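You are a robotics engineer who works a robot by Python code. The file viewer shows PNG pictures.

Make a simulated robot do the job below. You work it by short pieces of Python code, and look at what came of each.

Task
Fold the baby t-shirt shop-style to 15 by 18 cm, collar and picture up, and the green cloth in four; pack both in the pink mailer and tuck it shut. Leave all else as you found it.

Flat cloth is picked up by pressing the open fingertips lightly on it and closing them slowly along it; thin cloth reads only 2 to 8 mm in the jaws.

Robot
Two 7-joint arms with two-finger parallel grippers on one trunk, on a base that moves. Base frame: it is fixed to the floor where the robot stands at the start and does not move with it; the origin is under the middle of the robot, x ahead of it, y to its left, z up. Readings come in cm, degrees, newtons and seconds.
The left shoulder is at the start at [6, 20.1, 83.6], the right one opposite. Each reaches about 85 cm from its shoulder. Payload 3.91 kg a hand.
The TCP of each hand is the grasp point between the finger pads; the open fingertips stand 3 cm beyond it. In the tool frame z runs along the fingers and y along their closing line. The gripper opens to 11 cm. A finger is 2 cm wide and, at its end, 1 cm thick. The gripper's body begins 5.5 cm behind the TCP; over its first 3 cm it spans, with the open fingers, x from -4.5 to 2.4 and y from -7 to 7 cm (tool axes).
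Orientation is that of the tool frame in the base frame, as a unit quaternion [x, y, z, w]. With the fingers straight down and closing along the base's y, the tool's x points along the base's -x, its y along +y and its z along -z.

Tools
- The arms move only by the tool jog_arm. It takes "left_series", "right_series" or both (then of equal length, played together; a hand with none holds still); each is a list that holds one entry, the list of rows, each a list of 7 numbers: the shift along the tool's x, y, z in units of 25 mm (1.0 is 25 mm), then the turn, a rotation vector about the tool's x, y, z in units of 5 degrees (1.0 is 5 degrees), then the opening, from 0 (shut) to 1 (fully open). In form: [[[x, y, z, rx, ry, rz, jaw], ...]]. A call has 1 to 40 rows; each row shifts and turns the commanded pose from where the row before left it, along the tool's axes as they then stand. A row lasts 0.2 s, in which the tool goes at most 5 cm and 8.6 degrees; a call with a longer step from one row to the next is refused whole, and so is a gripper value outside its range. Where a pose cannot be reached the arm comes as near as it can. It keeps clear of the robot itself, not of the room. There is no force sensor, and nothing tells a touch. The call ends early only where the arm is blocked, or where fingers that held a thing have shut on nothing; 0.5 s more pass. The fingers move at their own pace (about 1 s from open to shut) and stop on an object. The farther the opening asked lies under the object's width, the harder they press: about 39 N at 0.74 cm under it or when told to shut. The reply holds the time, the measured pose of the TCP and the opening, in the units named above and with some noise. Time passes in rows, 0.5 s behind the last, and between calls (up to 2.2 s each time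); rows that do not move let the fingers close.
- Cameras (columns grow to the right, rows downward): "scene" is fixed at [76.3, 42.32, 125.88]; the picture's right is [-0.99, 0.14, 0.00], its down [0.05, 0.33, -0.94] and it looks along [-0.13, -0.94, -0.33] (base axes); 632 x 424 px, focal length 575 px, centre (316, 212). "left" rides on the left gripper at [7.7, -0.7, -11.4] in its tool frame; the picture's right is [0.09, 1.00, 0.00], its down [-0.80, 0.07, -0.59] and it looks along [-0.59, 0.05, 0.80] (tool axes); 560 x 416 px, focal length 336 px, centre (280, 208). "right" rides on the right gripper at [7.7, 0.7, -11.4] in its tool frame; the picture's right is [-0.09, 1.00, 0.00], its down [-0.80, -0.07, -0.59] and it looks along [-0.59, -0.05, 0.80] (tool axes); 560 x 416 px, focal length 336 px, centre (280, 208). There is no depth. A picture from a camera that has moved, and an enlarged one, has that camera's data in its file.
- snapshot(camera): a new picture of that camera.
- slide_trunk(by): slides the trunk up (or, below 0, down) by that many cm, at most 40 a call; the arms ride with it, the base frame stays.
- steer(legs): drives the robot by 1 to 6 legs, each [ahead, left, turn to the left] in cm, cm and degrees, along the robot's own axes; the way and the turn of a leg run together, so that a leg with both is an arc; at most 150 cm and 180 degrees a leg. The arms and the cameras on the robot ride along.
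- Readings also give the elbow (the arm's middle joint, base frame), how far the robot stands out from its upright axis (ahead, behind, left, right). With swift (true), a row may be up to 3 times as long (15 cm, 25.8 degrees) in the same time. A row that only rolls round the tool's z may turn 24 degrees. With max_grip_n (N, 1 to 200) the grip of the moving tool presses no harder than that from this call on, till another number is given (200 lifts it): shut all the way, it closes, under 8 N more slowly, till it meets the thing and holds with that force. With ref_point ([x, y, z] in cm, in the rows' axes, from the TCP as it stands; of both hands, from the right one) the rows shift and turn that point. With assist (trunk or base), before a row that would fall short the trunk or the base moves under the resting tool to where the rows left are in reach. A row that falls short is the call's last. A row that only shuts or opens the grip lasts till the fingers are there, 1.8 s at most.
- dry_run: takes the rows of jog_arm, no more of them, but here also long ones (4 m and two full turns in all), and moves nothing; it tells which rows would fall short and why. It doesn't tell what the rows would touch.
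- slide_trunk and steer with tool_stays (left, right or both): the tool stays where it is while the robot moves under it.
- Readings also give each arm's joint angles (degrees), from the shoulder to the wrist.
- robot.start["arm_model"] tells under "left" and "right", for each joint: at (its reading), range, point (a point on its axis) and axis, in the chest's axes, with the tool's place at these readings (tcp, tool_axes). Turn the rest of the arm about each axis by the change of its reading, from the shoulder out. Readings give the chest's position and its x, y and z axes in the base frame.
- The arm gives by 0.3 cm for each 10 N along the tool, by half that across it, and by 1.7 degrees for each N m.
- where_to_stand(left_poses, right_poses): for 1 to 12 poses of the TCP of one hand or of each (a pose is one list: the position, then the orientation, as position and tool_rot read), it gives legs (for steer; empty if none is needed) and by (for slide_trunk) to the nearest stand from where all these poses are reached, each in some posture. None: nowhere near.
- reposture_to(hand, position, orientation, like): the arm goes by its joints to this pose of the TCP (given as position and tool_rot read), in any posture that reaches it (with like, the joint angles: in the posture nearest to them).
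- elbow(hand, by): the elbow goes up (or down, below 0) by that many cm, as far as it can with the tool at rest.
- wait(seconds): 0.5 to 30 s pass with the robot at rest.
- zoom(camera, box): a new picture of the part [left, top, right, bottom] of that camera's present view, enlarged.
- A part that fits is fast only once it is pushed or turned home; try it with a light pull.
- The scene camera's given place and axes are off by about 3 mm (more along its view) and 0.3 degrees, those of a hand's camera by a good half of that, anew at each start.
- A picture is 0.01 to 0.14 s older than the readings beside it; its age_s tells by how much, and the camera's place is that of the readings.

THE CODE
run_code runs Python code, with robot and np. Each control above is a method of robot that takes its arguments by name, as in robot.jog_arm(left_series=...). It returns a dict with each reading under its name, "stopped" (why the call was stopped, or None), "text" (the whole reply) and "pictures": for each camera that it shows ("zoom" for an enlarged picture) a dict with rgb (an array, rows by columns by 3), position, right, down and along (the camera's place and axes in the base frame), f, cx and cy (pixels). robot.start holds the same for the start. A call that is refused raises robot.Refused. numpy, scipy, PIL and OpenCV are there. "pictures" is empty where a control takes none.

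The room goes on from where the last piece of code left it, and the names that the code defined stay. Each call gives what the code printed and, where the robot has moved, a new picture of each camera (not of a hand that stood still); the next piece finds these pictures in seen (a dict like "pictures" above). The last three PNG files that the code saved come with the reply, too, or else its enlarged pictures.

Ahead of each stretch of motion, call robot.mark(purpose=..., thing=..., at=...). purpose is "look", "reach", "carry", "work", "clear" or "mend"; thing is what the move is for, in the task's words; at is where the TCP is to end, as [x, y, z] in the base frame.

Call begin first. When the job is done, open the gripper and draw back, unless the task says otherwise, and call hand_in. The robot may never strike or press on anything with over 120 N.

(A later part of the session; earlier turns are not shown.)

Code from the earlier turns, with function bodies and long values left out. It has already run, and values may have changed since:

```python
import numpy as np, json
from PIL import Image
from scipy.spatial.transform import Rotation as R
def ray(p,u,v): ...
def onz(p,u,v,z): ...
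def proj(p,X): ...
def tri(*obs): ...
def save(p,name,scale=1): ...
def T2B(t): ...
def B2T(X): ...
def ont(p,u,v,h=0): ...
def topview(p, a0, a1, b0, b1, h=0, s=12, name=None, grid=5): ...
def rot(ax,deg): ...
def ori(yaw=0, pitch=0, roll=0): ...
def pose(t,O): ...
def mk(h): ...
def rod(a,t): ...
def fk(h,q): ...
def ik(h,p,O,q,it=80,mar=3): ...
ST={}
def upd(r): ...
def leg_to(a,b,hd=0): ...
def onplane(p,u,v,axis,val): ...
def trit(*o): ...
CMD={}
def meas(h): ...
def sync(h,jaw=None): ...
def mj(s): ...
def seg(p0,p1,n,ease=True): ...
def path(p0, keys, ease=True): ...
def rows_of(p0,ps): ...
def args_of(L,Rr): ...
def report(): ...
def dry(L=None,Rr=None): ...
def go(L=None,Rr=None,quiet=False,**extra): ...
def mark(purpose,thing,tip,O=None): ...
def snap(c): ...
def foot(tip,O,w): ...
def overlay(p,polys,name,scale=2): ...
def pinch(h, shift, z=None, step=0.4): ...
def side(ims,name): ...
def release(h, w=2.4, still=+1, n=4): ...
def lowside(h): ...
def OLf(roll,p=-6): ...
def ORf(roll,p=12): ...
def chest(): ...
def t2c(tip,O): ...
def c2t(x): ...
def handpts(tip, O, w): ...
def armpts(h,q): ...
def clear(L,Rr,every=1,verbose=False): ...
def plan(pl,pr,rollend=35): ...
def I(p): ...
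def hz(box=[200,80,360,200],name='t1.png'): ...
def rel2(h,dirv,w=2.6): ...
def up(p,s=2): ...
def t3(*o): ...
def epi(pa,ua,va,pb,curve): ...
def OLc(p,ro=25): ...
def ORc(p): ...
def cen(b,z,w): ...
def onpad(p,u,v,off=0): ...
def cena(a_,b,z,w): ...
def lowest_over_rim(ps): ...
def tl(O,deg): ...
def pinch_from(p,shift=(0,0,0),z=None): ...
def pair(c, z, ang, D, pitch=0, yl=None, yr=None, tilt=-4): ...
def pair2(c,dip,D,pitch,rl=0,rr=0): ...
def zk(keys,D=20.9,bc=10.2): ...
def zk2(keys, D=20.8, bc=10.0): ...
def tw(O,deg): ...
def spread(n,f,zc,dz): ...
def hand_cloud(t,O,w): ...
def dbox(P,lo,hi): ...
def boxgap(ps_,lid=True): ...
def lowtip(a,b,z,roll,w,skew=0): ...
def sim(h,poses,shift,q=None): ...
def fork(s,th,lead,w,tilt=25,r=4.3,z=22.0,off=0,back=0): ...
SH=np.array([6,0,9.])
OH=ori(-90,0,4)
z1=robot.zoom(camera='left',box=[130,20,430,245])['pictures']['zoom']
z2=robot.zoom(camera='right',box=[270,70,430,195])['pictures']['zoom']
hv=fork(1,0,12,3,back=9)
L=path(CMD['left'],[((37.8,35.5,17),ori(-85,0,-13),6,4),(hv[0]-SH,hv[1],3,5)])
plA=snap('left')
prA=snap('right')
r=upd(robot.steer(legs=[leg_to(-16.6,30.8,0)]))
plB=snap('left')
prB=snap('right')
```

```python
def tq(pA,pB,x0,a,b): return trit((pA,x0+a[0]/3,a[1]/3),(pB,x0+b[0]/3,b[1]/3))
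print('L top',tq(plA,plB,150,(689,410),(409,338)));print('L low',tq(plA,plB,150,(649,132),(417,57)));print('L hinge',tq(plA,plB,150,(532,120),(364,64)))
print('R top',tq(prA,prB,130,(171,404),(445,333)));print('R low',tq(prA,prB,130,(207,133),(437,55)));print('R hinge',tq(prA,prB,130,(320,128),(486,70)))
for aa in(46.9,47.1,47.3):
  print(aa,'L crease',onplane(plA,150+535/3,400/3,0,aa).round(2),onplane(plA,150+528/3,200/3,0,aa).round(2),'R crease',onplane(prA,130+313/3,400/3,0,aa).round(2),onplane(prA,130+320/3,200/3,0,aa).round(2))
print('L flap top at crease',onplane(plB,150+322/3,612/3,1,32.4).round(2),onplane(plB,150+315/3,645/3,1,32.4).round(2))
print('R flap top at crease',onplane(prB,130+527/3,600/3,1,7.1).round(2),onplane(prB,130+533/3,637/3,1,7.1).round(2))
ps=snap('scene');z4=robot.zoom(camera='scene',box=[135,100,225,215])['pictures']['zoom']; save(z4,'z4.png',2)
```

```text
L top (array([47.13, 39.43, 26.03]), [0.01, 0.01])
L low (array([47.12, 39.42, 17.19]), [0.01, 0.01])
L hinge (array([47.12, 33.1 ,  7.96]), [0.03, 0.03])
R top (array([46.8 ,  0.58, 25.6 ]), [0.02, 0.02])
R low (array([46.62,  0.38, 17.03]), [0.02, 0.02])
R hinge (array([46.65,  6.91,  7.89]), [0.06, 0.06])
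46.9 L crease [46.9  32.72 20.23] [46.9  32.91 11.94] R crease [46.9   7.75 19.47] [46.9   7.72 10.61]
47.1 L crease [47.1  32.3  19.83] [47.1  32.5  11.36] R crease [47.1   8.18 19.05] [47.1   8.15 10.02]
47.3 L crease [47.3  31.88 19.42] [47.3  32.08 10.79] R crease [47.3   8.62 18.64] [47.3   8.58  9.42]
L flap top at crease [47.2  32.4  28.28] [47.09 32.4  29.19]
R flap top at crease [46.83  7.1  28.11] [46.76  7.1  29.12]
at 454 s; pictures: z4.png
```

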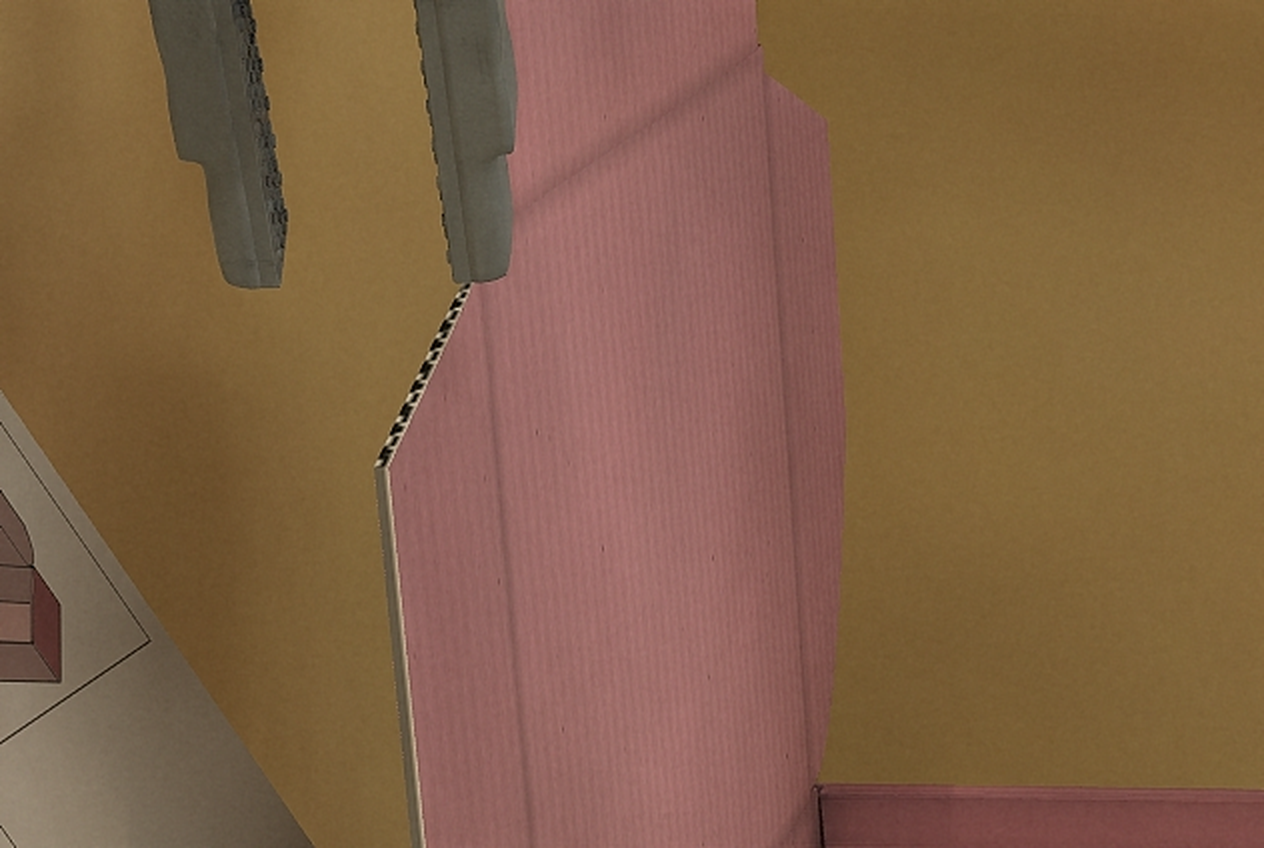

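```python
for h,p,x0,obs in(('left',plB,150,[(293,424),(497,442)]),('right',prB,130,[(345,434),(548,416)])):
    t,O=meas(h);w=ST[h+'_width']
    for sg,ob in zip((-1,1),obs):
        print(h,proj(p,T2B(t+O@np.array([0.9,sg*w/2,0]))).round(1),(round(x0+ob[0]/3,1),round(ob[1]/3,1)))
CR={1:np.array([47.08,32.62]),-1:np.array([46.8,7.2])}
def dv(s,t): return np.array([-np.sin(np.radians(t)),s*np.cos(np.radians(t)),0])
def fork(s,th,lead,w,tilt=25,r=4.0,z=22.0,off=0,back=0):
    rm=4.95;c=np.r_[CR[s],z]+rm*dv(s,th);hh=th+lead;O=rot([0,0,1],s*hh)@ori(-s*90,0,-s*tilt)
    return (c+(r-rm)*dv(s,hh)+off*dv(s,hh+90)-back*O[:,2],O,w)
P={}
for h,s in(('left',1),('right',-1)):
    P[s]=path(CMD[h],[fork(s,0,12,3,back=5)+(3,),fork(s,0,12,2.2,back=1)+(3,),fork(s,0,12,1.6)+(2,)])
    P[s]+=[fork(s,0,13,1.25)]+[fork(s,th,15,1.25) for th in(1.5,5,10,16,22,28,33,36)]
dry(P[1],P[-1]);clear(P[1],P[-1],2)
```

```text
left [248.8 139.4] (247.7, 141.3)
left [312.  144.5] (315.7, 147.3)
right [245.1 144.6] (245.0, 144.7)
right [309.4 139.4] (312.7, 138.7)
left_series 17 rows; max step 1.7 cm 6.0 deg
right_series 17 rows; max step 1.8 cm 6.0 deg
every row is in reach
arm gap [28.7 28.7 28.7 28.7 28.7 28.7 27.5 24.7 22.8] q [-27.  47. -23.  82.  14.  36. -39.] [ 28.  40.  28.  79. -25.  46. -37.]
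at 454 s; pictures: scene
```

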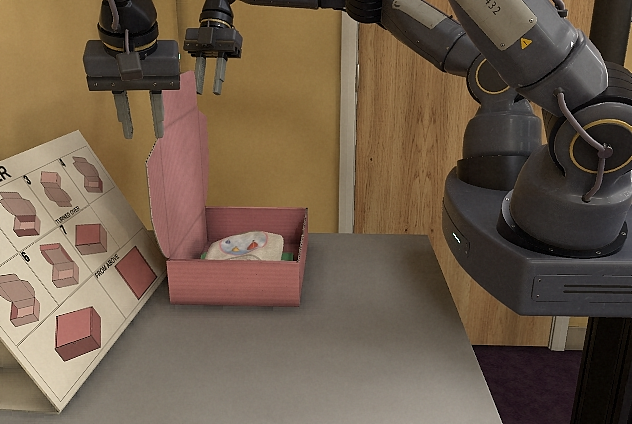

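```python
mark('reach','pink mailer side flaps',P[1][7][0],P[1][7][1]);r=go(P[1][:8],P[-1][:8])
```

```text
t 456.0
left tip [47.29 36.64 21.99] err [ 0.02  0.   -0.01] rot err 0.3 w 1.6 q [-10.5, 54.5, -7.0, 59.4, 10.8, 61.0, -76.7]
right tip [46.99  3.17 21.9 ] err [-0.01 -0.01 -0.1 ] rot err 0.1 w 1.6 q [27.6, 55.3, 36.6, 51.4, -25.3, 75.6, -79.5]
at 456 s; pictures: scene, right, left
```

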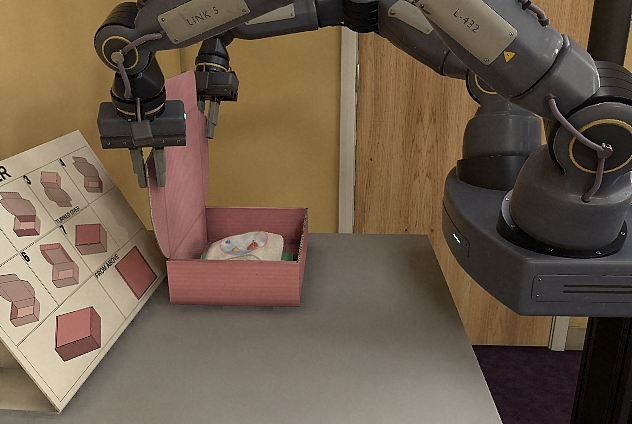

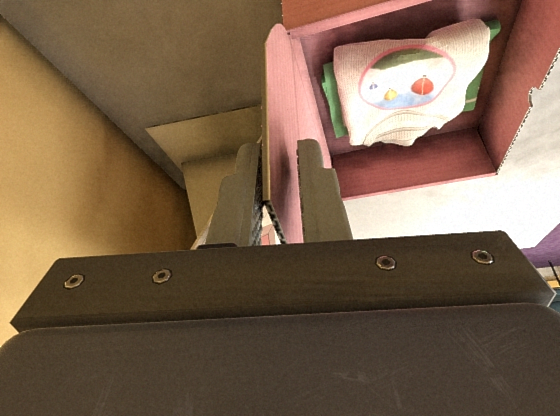

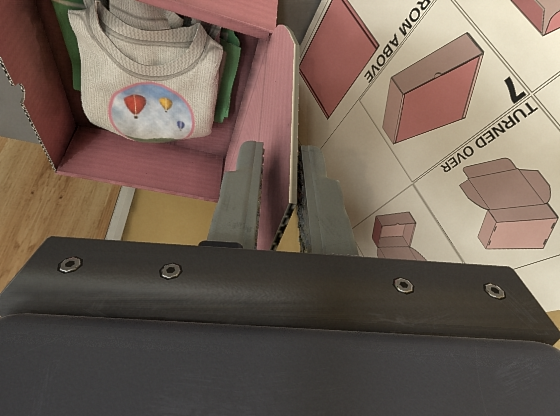

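```python
mark('work','pink mailer side flaps',P[1][-1][0],P[1][-1][1]);r=go(P[1][8:],P[-1][8:])
z4=robot.zoom(camera='scene',box=[100,60,330,320])['pictures']['zoom']; save(z4,'z4.png',2)
```

```text
t 458.2
left tip [44.88 36.14 21.99] err [-0.03  0.11 -0.01] rot err 0.2 w 1.33 q [-26.1, 46.1, -21.5, 82.0, 12.8, 36.1, -38.2]
right tip [44.57  3.62 21.94] err [-0.06 -0.17 -0.06] rot err 0.2 w 1.33 q [27.1, 39.5, 26.3, 79.8, -23.5, 45.8, -37.7]
at 458 s; pictures: scene, right, left, z4.png
```

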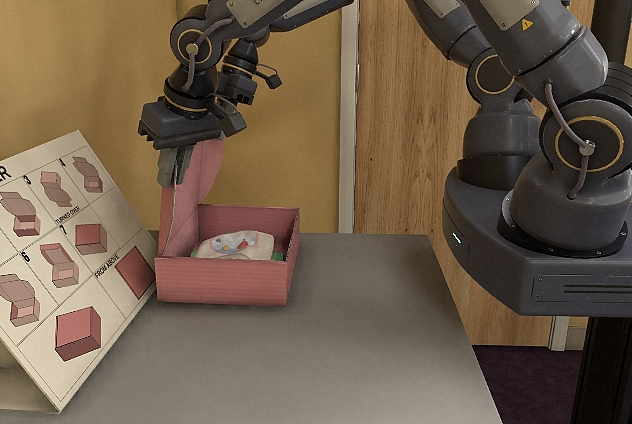

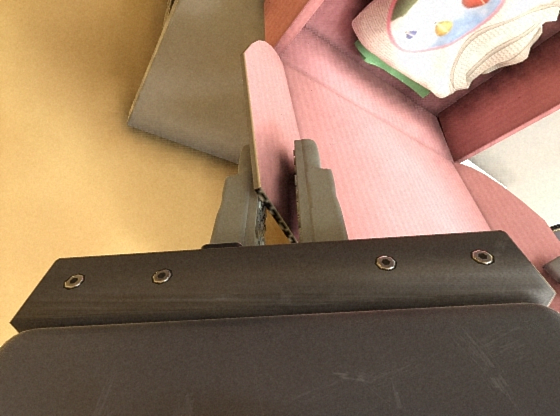

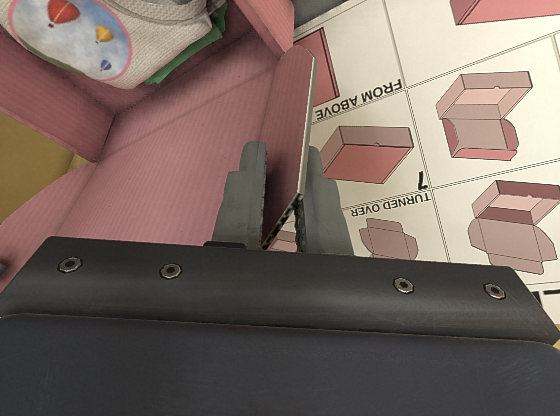

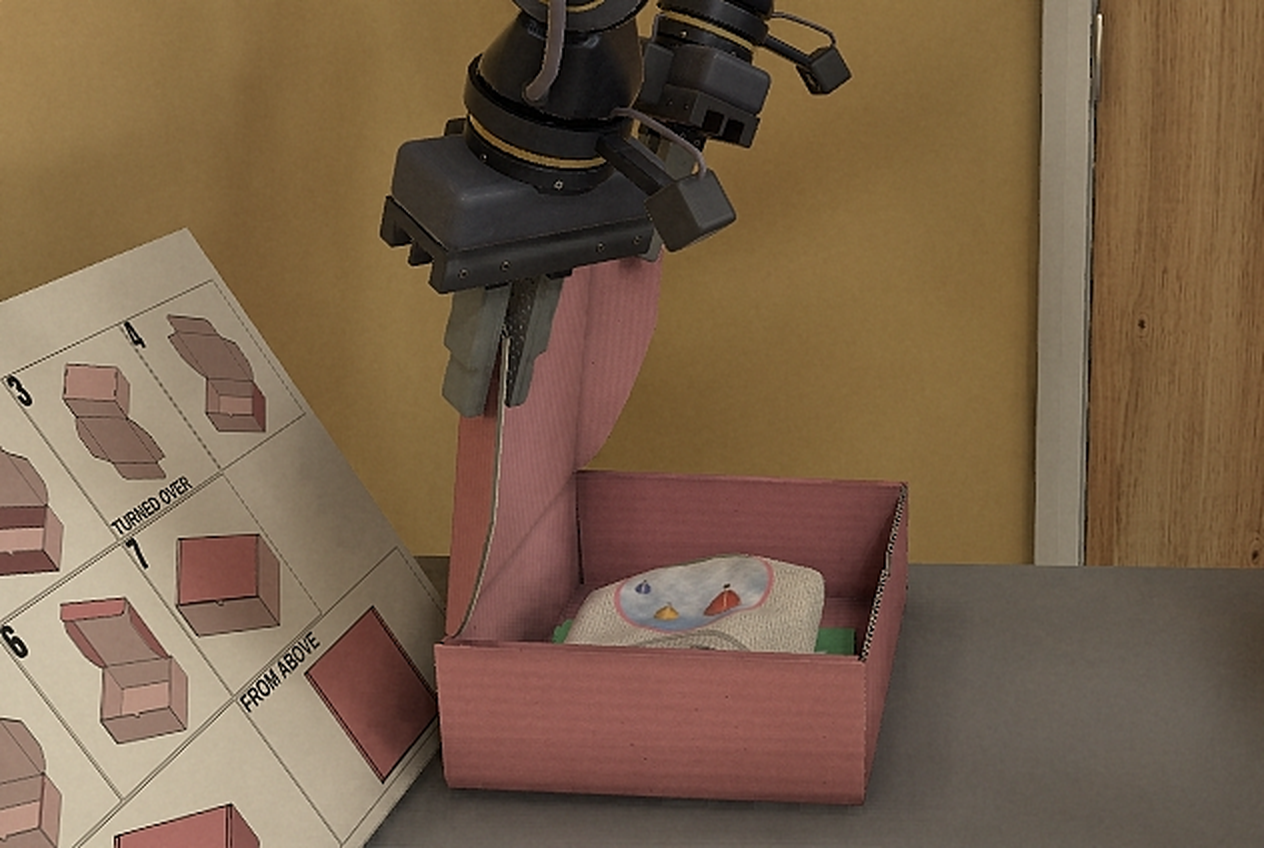

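```python
for nm,u,v,b in [('L back top',436,644,33.6),('L front top',863,660,33.6),('L back bot',447,788,33.6),('L front bot',863,804,33.6),('R back top',577,470,6),('R front top',906,484,6),('crease low',448,635,32.8),('crease up',458,420,32.8)]:
    print(nm,onplane(z4,u/2,v/2,1,b).round(2))
pl=snap('left');pr=snap('right');save(pl,'l.png',2);save(pr,'r.png',2)
print('card corners',ont(ps,119/2,826/2,0).round(1), ont(prB,168,106,0).round(1))
z5=robot.zoom(camera='scene',box=[120,240,220,320])['pictures']['zoom']; save(z5,'z5.png',2)
```

```text
L back top [49.37 33.6   8.33]
L front top [28.12 33.6   7.83]
L back bot [49.55 33.6   0.33]
L front bot [28.25 33.6  -0.16]
R back top [48.74  6.    8.28]
R front top [27.8   6.    7.61]
crease low [48.99 32.8   8.48]
crease up [47.49 32.8  19.73]
card corners [53.3 61.5  0. ] [69.6 18.8  0. ]
at 458 s; pictures: l.png, r.png, z5.png
```

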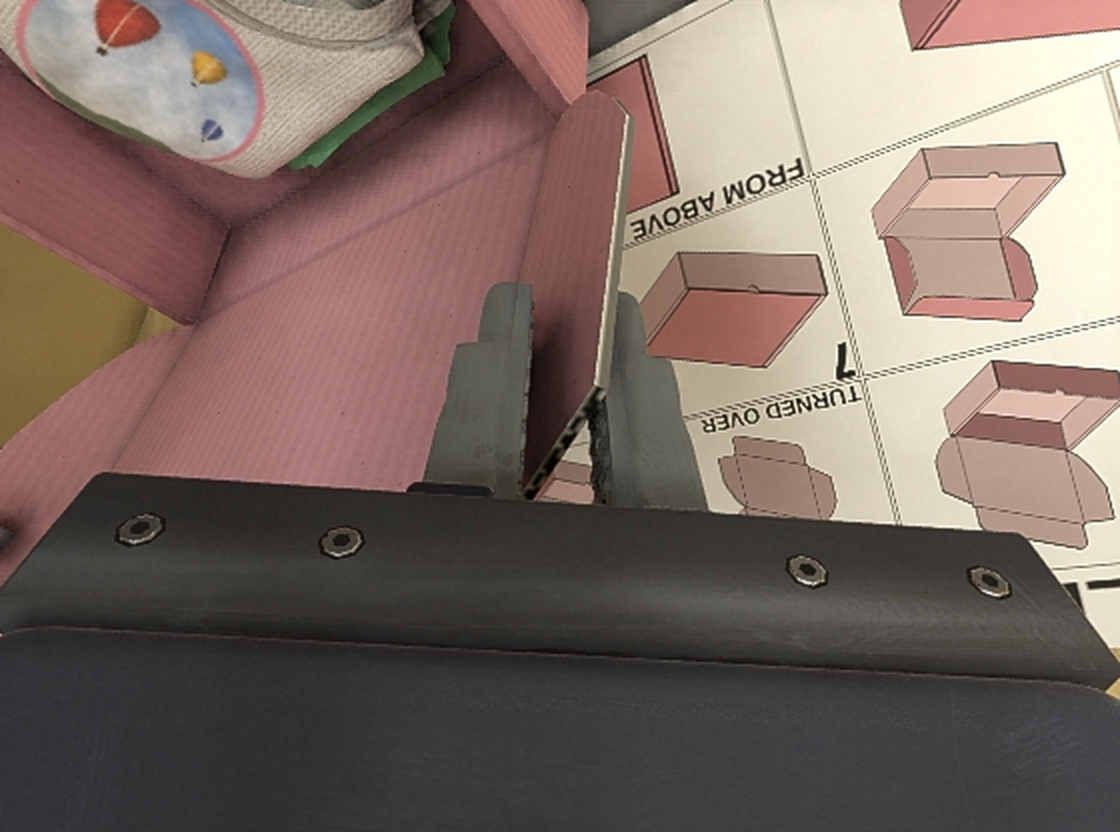

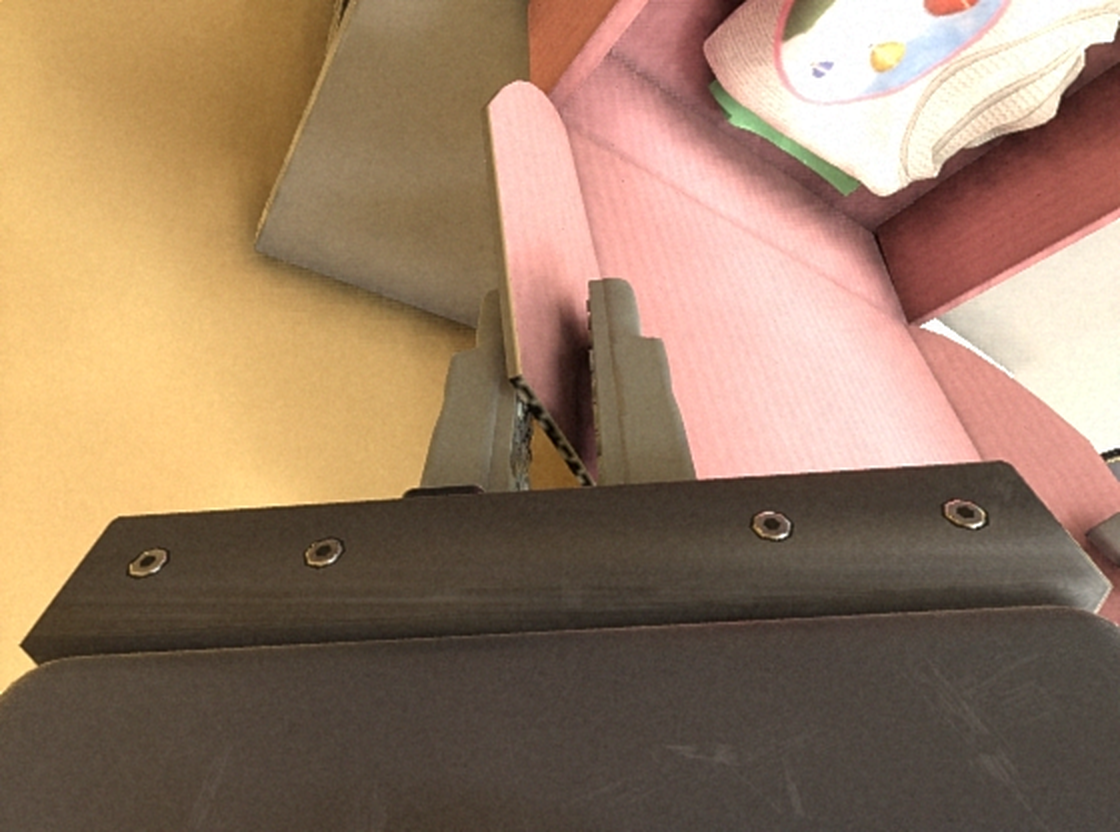

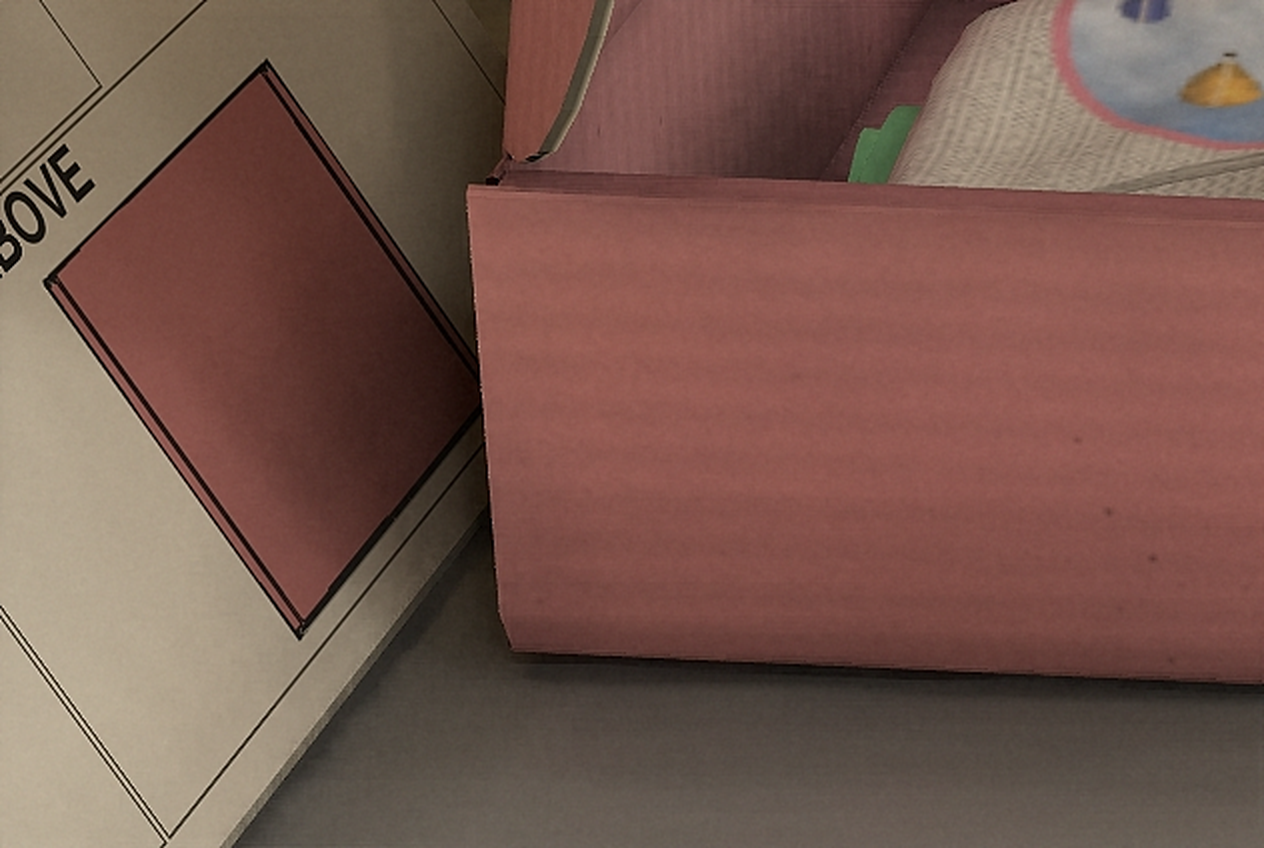

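```python
from scipy.optimize import least_squares
print('card edge',ont(z5,225/2,846/2,0).round(1),ont(z5,490/2,510/2,0).round(1),ont(pl,590/2,60/2,0).round(1),ont(pl,720/2,0,0).round(1))
LL=21.15;FW=6.75;HB=12.72;TK=7.0
def mdl(m):
    Rb=rot([0,0,1],m['yaw'])@rot([0,1,0],-m['pitch']);H=np.array([m['a'],m['b'],m['z']]);W=lambda p:H+Rb@np.array(p,float)
    la=np.radians(m['lid']);u=np.array([-np.cos(la),0,np.sin(la)]);n=np.array([-np.sin(la),0,-np.cos(la)]);e=np.array([0,1.,0]);Q={}
    for s,k in((1,'L'),(-1,'R')):
        th=np.radians(m[k]);d=s*e*np.cos(th)+n*np.sin(th);c=s*HB*e
        for nm,(x,y) in dict(h=(0,0),t1=(1.2,1.9),t2=(4.6,4.6),low=(9.3,FW),top=(18.0,FW),c=(20.35,0),k=(LL,0)).items():Q[k+nm]=W(c+u*x+d*y)
        ph=np.radians(m['tuck']);Q[k+'tk']=W(s*(HB-.3)*e+u*LL+TK*(u*np.cos(ph)+n*np.sin(ph)))
        for nm,(x,z) in dict(bt=(.3,0),ft=(-21.15,0),bb=(.3,-7.85),fb=(-21.15,-7.85)).items():Q[k+nm]=W((x,s*13.8,z))
        Q[k+'bi']=W((-.1,s*12.95,0));Q[k+'fi']=W((-20.85,s*12.95,0))
    return Q
def wires(m):
    Q=mdl(m);g=lambda s:[Q[x] for x in s.split()]
    return [g('Lh Lt1 Lt2 Llow Ltop Lc'),g('Rh Rt1 Rt2 Rlow Rtop Rc'),g('Lh Lk Rk Rh Lh'),g('Lk Ltk Rtk Rk'),g('Lbt Lft Rft Rbt'),g('Lbt Lbb Lfb Lft'),g('Rbt Rbb Rfb Rft'),g('Lfb Rfb'),g('Lbi Lfi Rfi Rbi')]
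def fit(m,free,obs):
    def f(x):
        Q=mdl({**m,**dict(zip(free,x))});o=[]
        for p,u,v,k in obs:
            X=Q[k]+(np.array([.2,0,-.3]) if np.linalg.norm(p['position']-ps['position'])<1 else 0)
            X=T2B(X);o+=list((proj(p,X)-[u/2,v/2])*((X-p['position'])@p['along'])/p['f'])
        return np.r_[o,0.01*(x-np.array([m[k] for k in free]))]
    r_=least_squares(f,[m[k] for k in free]);m2={**m,**dict(zip(free,r_.x))}
    print({k:round(float(v),2) for k,v in m2.items()},'res',np.abs(r_.fun).max().round(2));return m2
def ov(p,m,name):
    sh=np.array([.2,0,-.3]) if np.linalg.norm(p['position']-ps['position'])<1 else 0
    Ws=[]
    for w in wires(m):
        for x,y in zip(w[:-1],w[1:]):
            seg=[x+(y-x)*k+sh for k in np.linspace(0,1,12)];seg=[q for q in seg if (T2B(q)-p['position'])@p['along']>1]
            if len(seg)>1:Ws.append(seg)
    overlay(p,Ws,name)
M0=dict(a=47.0,b=19.9,z=7.85,yaw=-0.5,pitch=0,lid=90,L=0,R=0,tuck=0)
M=fit({**M0,'L':36,'R':36},['a','b','z','yaw','pitch','lid','L','R'],[(z4,436,644,'Lbt'),(z4,863,660,'Lft'),(z4,447,788,'Lbb'),(z4,863,804,'Lfb'),(z4,906,484,'Rft'),(z4,503,340,'Ltop'),(pl,602,388,'Ltop'),(pl,631,116,'Llow'),(pr,515,377,'Rtop'),(pr,486,108,'Rlow'),(pl,195,324,'Rh'),(pr,910,325,'Lh')])
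ov(z4,M,'z4.png');ov(pl,M,'l.png');ov(pr,M,'r.png')
```

```text
card edge [52.2 39.1  0. ] [51.5 28.1  0. ] [51.8 32.2  0. ] [52.6 38.8  0. ]
{'a': 48.7, 'b': 19.7, 'z': 8.5, 'yaw': -0.83, 'pitch': 1.14, 'lid': 81.13, 'L': 26.14, 'R': 27.99, 'tuck': 0.0} res 0.34
at 458 s; pictures: z4.png, l.png, r.png
```

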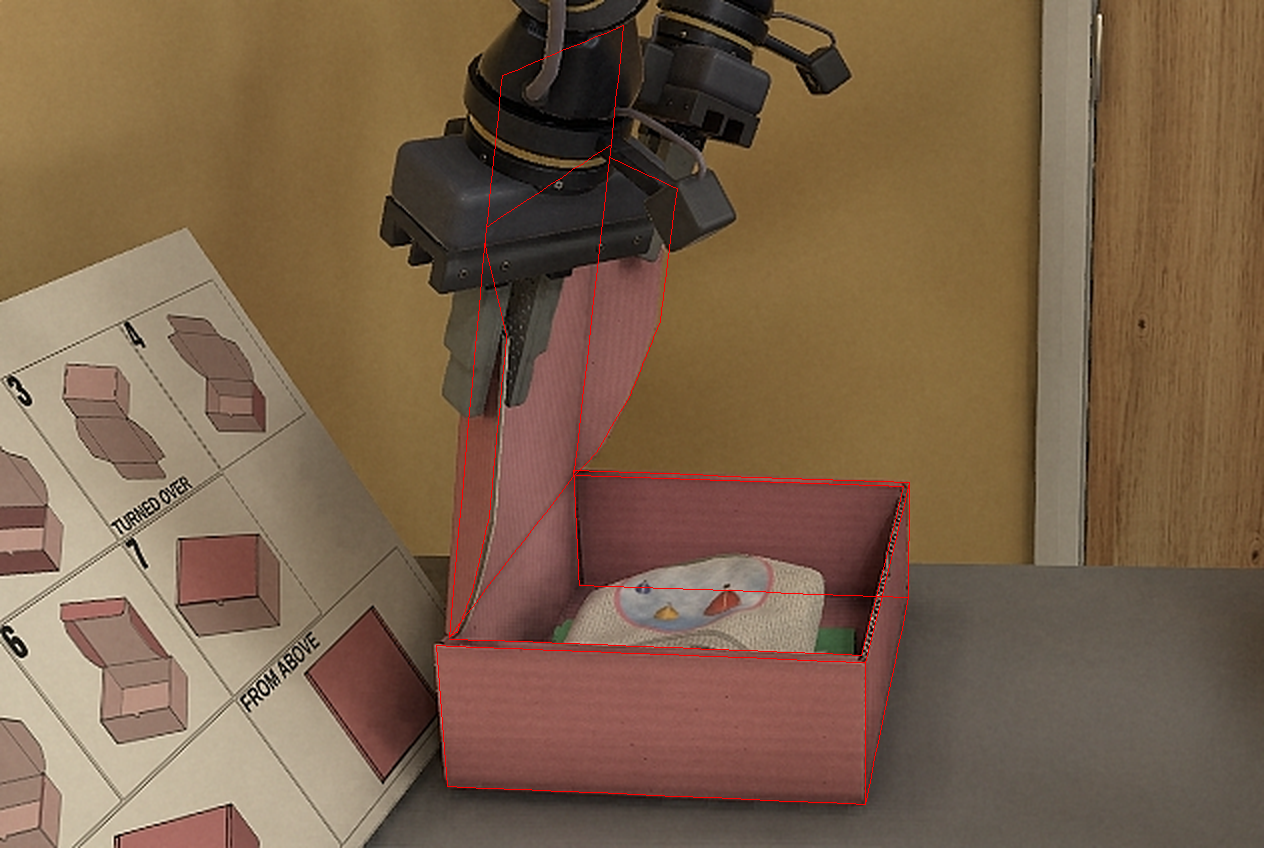

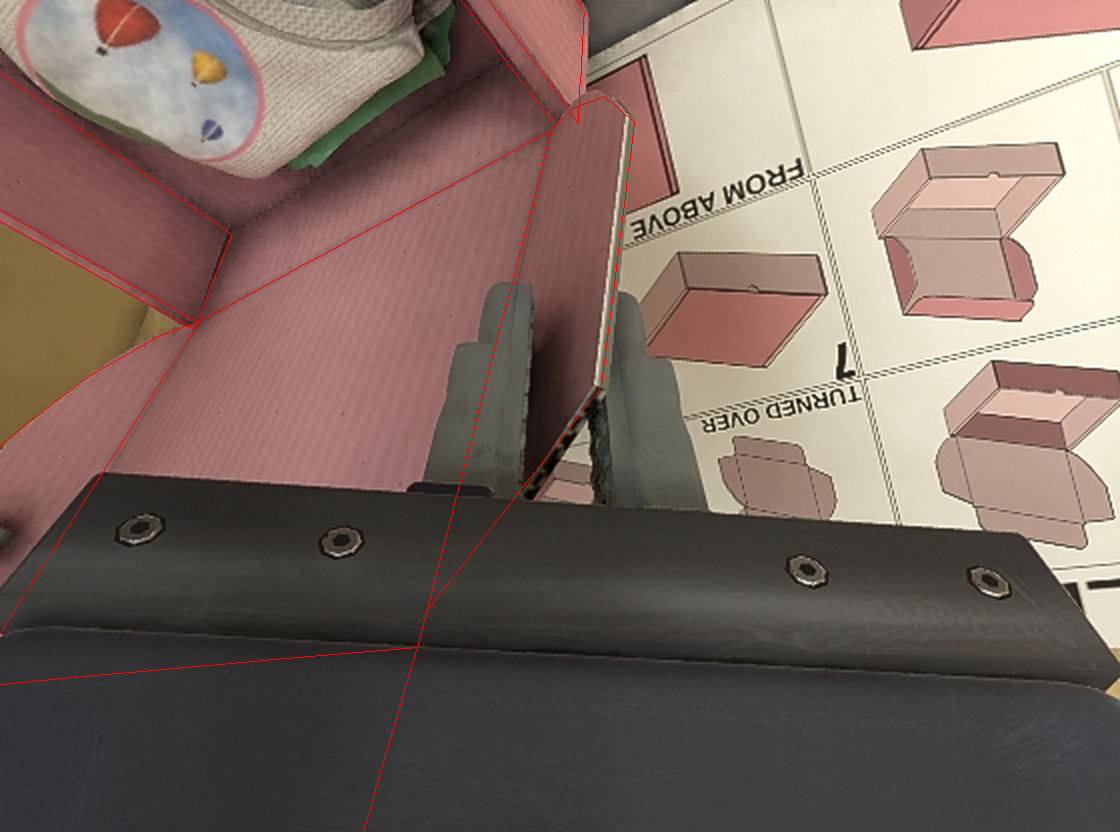

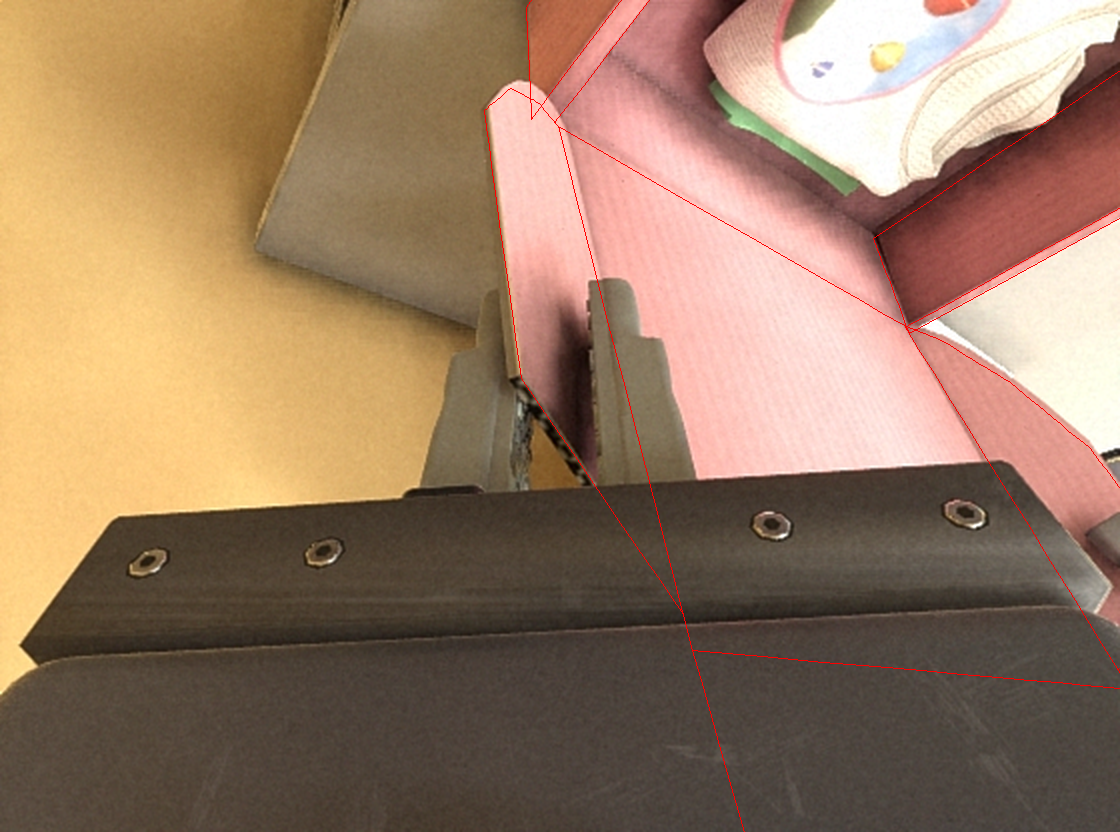

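```python
def fframe(m,s):
    Q=mdl(m);k='L' if s>0 else 'R';c=Q[k+'h'];u=(Q[k+'k']-c)/LL;d=(Q[k+'top']-c-18*u)/FW
    return c,np.c_[u,d,np.cross(u,d)]
REL={}
for h,s in(('left',1),('right',-1)):
    c,F=fframe(M,s);t,O,w=CMD[h];REL[s]=(F.T@(t-c),F.T@O);print(h,REL[s][0].round(2),'z',REL[s][1][:,2].round(3),'y',REL[s][1][:,1].round(3))
    t,O=meas(h);print('  meas',(F.T@(t-c)).round(2))
def onflap(m,s,w,rel=None):
    c,F=fframe(m,s);p,O=REL[s] if rel is None else rel;return (c+F@p,F@O,w)
def mix(m1,m2,k): return {x:m1[x]+(m2[x]-m1[x])*k for x in m1}
M2={**M,'a':47.3,'z':7.95,'pitch':0,'lid':82,'L':66,'R':66}
ks=[.06,.17,.3,.43,.56,.69,.82,.93,1]
P={s:[onflap(mix(M,M2,k),s,1.25) for k in ks] for s in(1,-1)}
dry(P[1],P[-1]);clear(P[1],P[-1],2)
print(P[1][-1][0],P[-1][-1][0])
```

```text
left [14.    3.9  -0.11] z [-0.95 -0.31 -0.04] y [-0.11  0.44 -0.89]
  meas [13.99  4.01 -0.13]
right [13.97  3.54  0.25] z [-0.95 -0.32  0.02] y [ 0.11 -0.38 -0.92]
  meas [13.92  3.72  0.28]
left_series 9 rows; max step 0.5 cm 5.2 deg
right_series 9 rows; max step 0.5 cm 4.9 deg
every row is in reach
arm gap [22.4 21.  19.4 17.8 16.6] q [-48.  51. -42.  91.  21.  28.   5.] [ 10.  32.   6.  95. -27.  29.  10.]
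[42.07 34.18 21.32] [42.05  5.39 21.34]
at 458 s; pictures: scene
```

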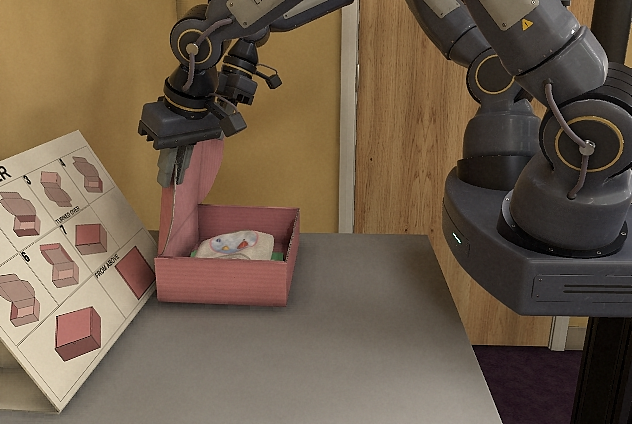

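```python
for h,s in(('left',1),('right',-1)):
    c,F=fframe(M,s);t,O=meas(h);REL[s]=(F.T@(t-c),REL[s][1])
P={s:[onflap(mix(M,M2,k),s,1.25) for k in ks] for s in(1,-1)}
mark('work','pink mailer side flaps',P[1][-1][0],P[1][-1][1]);r=go(P[1],P[-1])
def look(m,box=[100,60,330,320]):
    global pl,pr,z4
    pl=snap('left');pr=snap('right');z4=robot.zoom(camera='scene',box=box)['pictures']['zoom']
    ov(z4,m,'z4.png');ov(pl,m,'l.png');ov(pr,m,'r.png')
look(M2)
```

```text
t 460.4
left tip [41.97 34.21 21.33] err [-0.01 -0.04  0.02] rot err 0.3 w 1.33 q [-48.0, 50.9, -42.3, 91.4, 21.8, 28.0, 3.2]
right tip [41.86  5.34 21.22] err [-0.04  0.05 -0.05] rot err 0.2 w 1.33 q [11.3, 31.7, 7.8, 95.2, -28.2, 29.3, 11.5]
at 460 s; pictures: scene, right, left, z4.png, l.png, r.png
```

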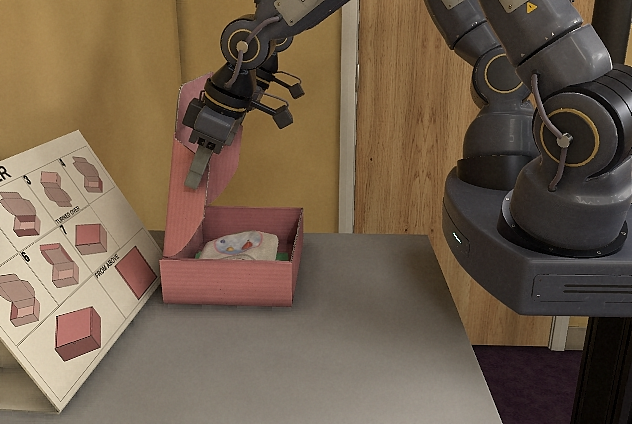

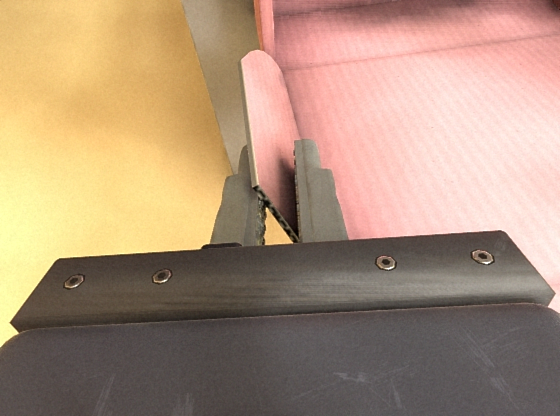

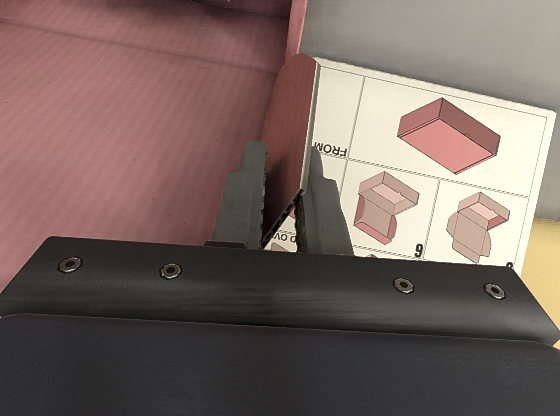

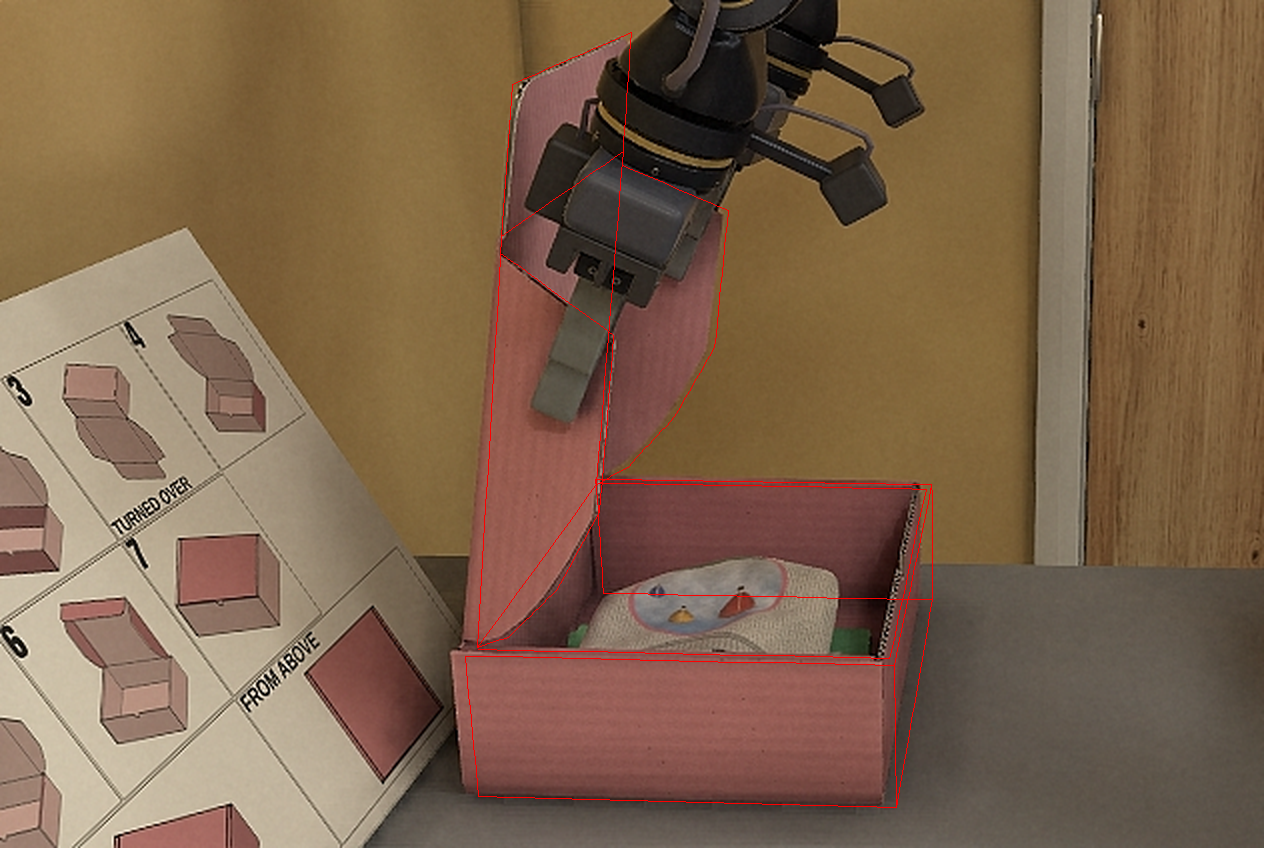

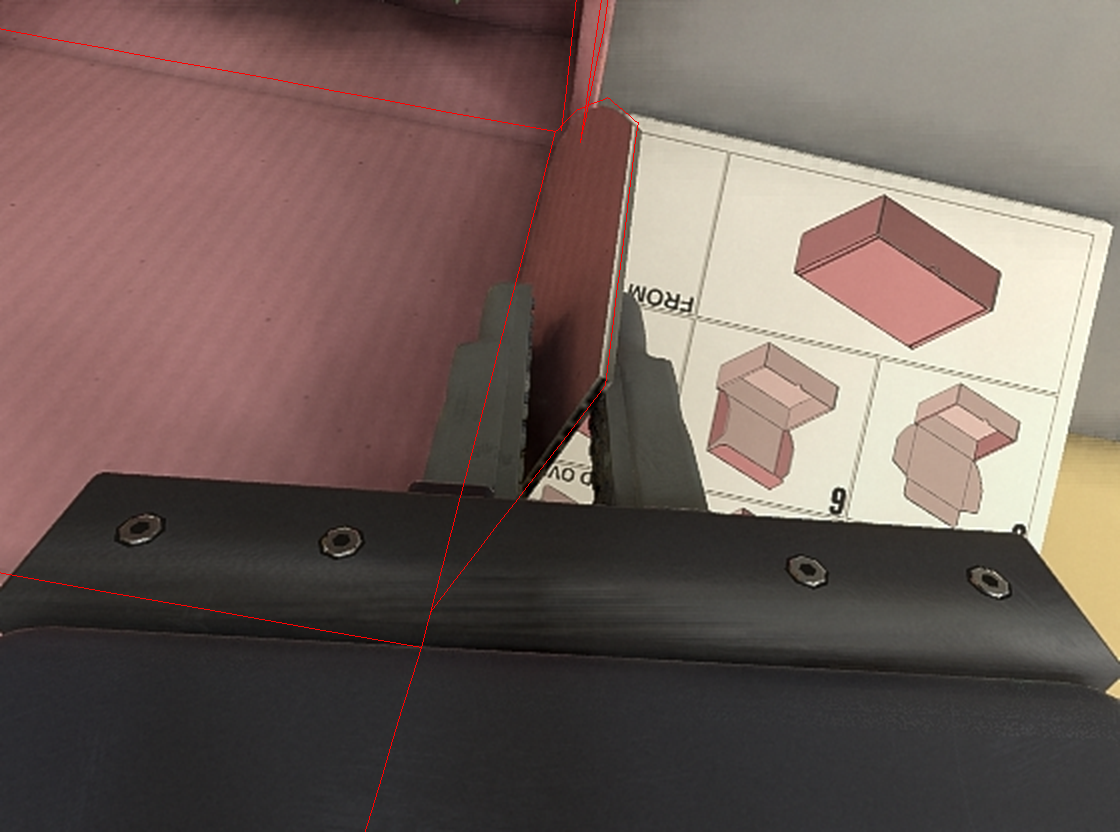

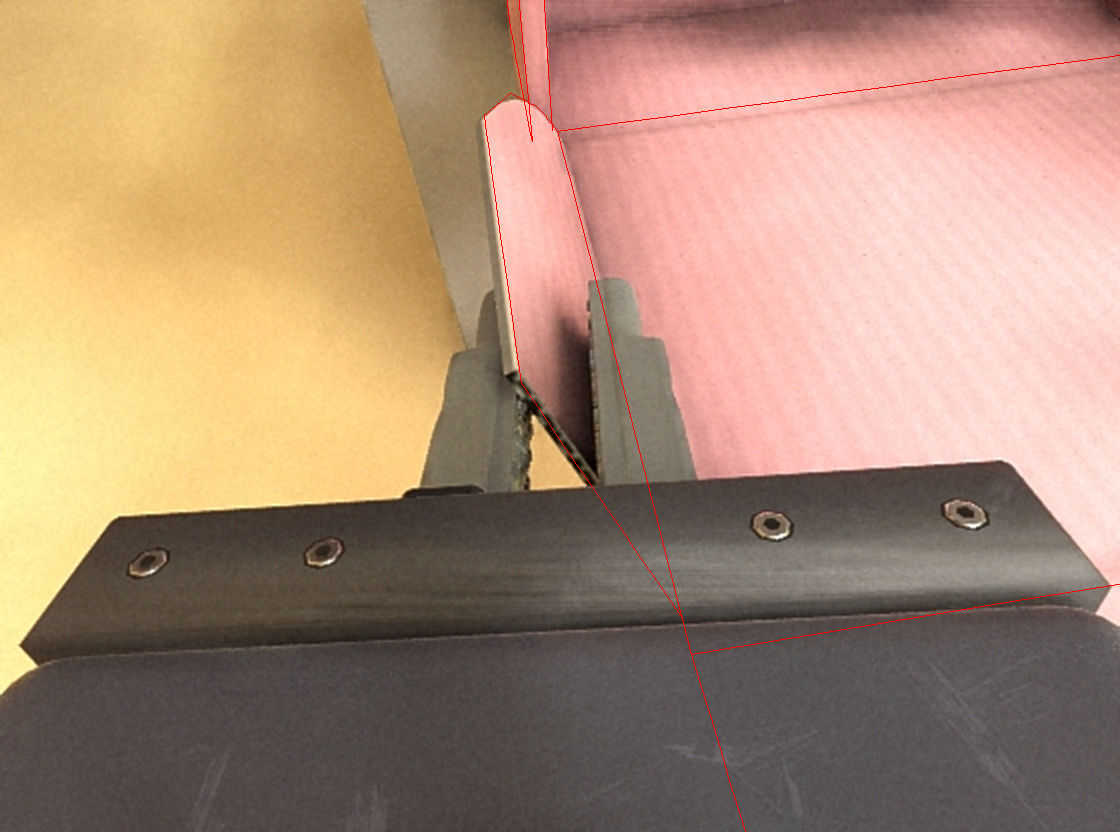

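```python
M=fit(M2,['a','b','z','yaw','pitch','lid','L','R'],[(z4,452,650,'Lbt'),(z4,879,659,'Lft'),(z4,464,792,'Lbb'),(z4,882,804,'Lfb'),(z4,921,486,'Rft'),(z4,614,338,'Ltop'),(pl,606,380,'Ltop'),(pl,636,129,'Llow'),(pr,511,374,'Rtop'),(pr,482,121,'Rlow'),(z4,721,211,'Rtop')])
from scipy.spatial import cKDTree
def hh(p1,p2): return cKDTree(hand_cloud(*p1)).query(hand_cloud(*p2))[0].min()
def panel(m,which):
    Q=mdl(m);g=np.linspace(0,1,30)
    quad={'lid':'Lh Rh Rk Lk','tuck':'Lk Rk Rtk Ltk','L':'Lh Lc Ltop Llow','R':'Rh Rc Rtop Rlow','Lw':'Lbt Lft Lfb Lbb','Rw':'Rbt Rft Rfb Rbb','Fw':'Lft Rft Rfb Lfb'}[which].split();A,B,C,D=[Q[k] for k in quad]
    return np.array([(A*(1-x)+B*x)*(1-y)+(D*(1-x)+C*x)*y for x in np.linspace(0,1,60) for y in g])
def hp(p,m,*which): return [round(float(cKDTree(hand_cloud(*p)).query(panel(m,w))[0].min()),1) for w in which]
for h,s in(('left',1),('right',-1)):
    c,F=fframe(M,s);t,O=meas(h);print(h,(F.T@(t-c)).round(2),(F.T@O)[:,2].round(3),(F.T@O)[:,1].round(3),REL[s][0].round(2))
for th in(90,100,110,115,120,125):
    m={**M,'a':47.4,'z':7.95,'pitch':0,'lid':83,'L':th,'R':th};a_,b_=onflap(m,1,1.25),onflap(m,-1,1.25)
    print(th,'hands',round(hh(a_,b_),1),hp(a_,m,'lid','tuck'),hp(b_,m,'lid','tuck'));clear([a_],[b_])
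```

```text
{'a': 48.02, 'b': 19.63, 'z': 8.12, 'yaw': -0.65, 'pitch': 0.29, 'lid': 80.14, 'L': 65.56, 'R': 65.8, 'tuck': 0.0} res 0.33
left [14.1   4.19 -0.06] [-0.96 -0.28 -0.02] [-0.11  0.44 -0.89] [13.99  4.01 -0.13]
right [13.96  3.95  0.02] [-0.96 -0.28  0.  ] [ 0.12 -0.39 -0.91] [13.92  3.72  0.28]
90 hands 12.1 [2.5, 1.9] [2.2, 1.8]
arm gap [11.4] q [-58.  61. -55.  87.  28.  35.  31.] [ -6.  33.  -9.  96. -32.  28.  45.]
100 hands 6.4 [2.3, 1.3] [2.1, 1.4]
arm gap [8.2] q [-61.  66. -60.  84.  30.  39.  42.] [-13.  35. -15.  96. -33.  29.  58.]
110 hands 1.4 [2.0, 0.5] [1.8, 0.5]
arm gap [3.4] q [-63.  70. -64.  81.  32.  45.  53.] [-19.  37. -20.  95. -32.  30.  70.]
115 hands 0.1 [1.9, 0.1] [1.7, 0.1]
arm gap [1.2] q [-63.  73. -65.  78.  33.  47.  59.] [-22.  38. -22.  94. -31.  32.  76.]
120 hands 0.1 [1.6, 0.2] [1.5, 0.1]
arm gap [-0.9] q [-63.  75. -67.  76.  34.  50.  64.] [-24.  39. -24.  93. -30.  33.  81.]
125 hands 0.1 [1.3, 0.0] [1.3, 0.1]
arm gap [-2.7] q [-63.  76. -69.  73.  34.  54.  70.] [-25.  41. -26.  91. -29.  35.  85.]
at 460 s; pictures: none, as the robot has not moved
```

```python
def push(m,s,al,w,x0=14.05,r0=4.1):
    c,F=fframe(m,s);zf=np.array([-.96,-.28,0]);xf=np.array([-.28,.96,0]);ni=np.array([0,0,s*1.])
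    Ep=np.array([x0,r0,0])+1.19*xf-.18*ni;Em=Ep-2*xf;a_=np.radians(al)
    x=xf*np.cos(a_)+ni*np.sin(a_);yi=ni*np.cos(a_)-xf*np.sin(a_);tip=(Ep-x if al>=0 else Em+x)+yi*w/2
    return (c+F@tip,F@np.c_[x,np.cross(zf,x),zf],w)
for h,s in(('left',1),('right',-1)):
    p=push(M,s,25,1.33);print(p[0]-CMD[h][0],np.degrees(R.from_matrix(p[1]@CMD[h][1].T).magnitude()))
M2={**M,'a':47.7,'z':7.95,'pitch':0,'lid':82,'L':120,'R':120}
ks=[.05,.14,.24,.34,.44,.54,.64,.74,.84,.94,1]
P={s:[push(mix(M,M2,k),s,25-43*k,float(np.interp(k,[0,.15,.6,1],[1.33,1.33,2.3,2.3]))) for k in ks] for s in(1,-1)}
for i in(2,5,8,10):
    m=mix(M,M2,ks[i]);print(round(m['L']),'hands',round(hh(P[1][i],P[-1][i]),1),hp(P[1][i],m,'lid','tuck'),hp(P[-1][i],m,'lid','tuck'),P[1][i][0].round(1))
dry(P[1],P[-1]);clear(P[1],P[-1],2)
```

```text
[ 0.05 -0.13 -0.01] 2.5986053968596945
[-0.2   0.01  0.01] 0.9763165064928969
79 hands 15.5 [2.9, 1.8] [2.9, 1.8] [41.7 32.9 21.2]
95 hands 10.2 [2.8, 1.7] [2.8, 1.7] [41.7 31.2 21.2]
111 hands 4.3 [2.3, 1.1] [2.3, 1.1] [42.  30.1 21.2]
120 hands 1.4 [2.0, 0.8] [2.0, 0.8] [42.3 29.6 21.2]
left_series 11 rows; max step 0.7 cm 1.9 deg
right_series 11 rows; max step 0.7 cm 1.8 deg
every row is in reach
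arm gap [16.2 13.2  9.7  6.3  3.8  1.9] q [-60.  68. -55.  77.  20.  45.  27.] [-15.  38. -12.  93. -40.  37.  46.]
at 460 s; pictures: scene
```

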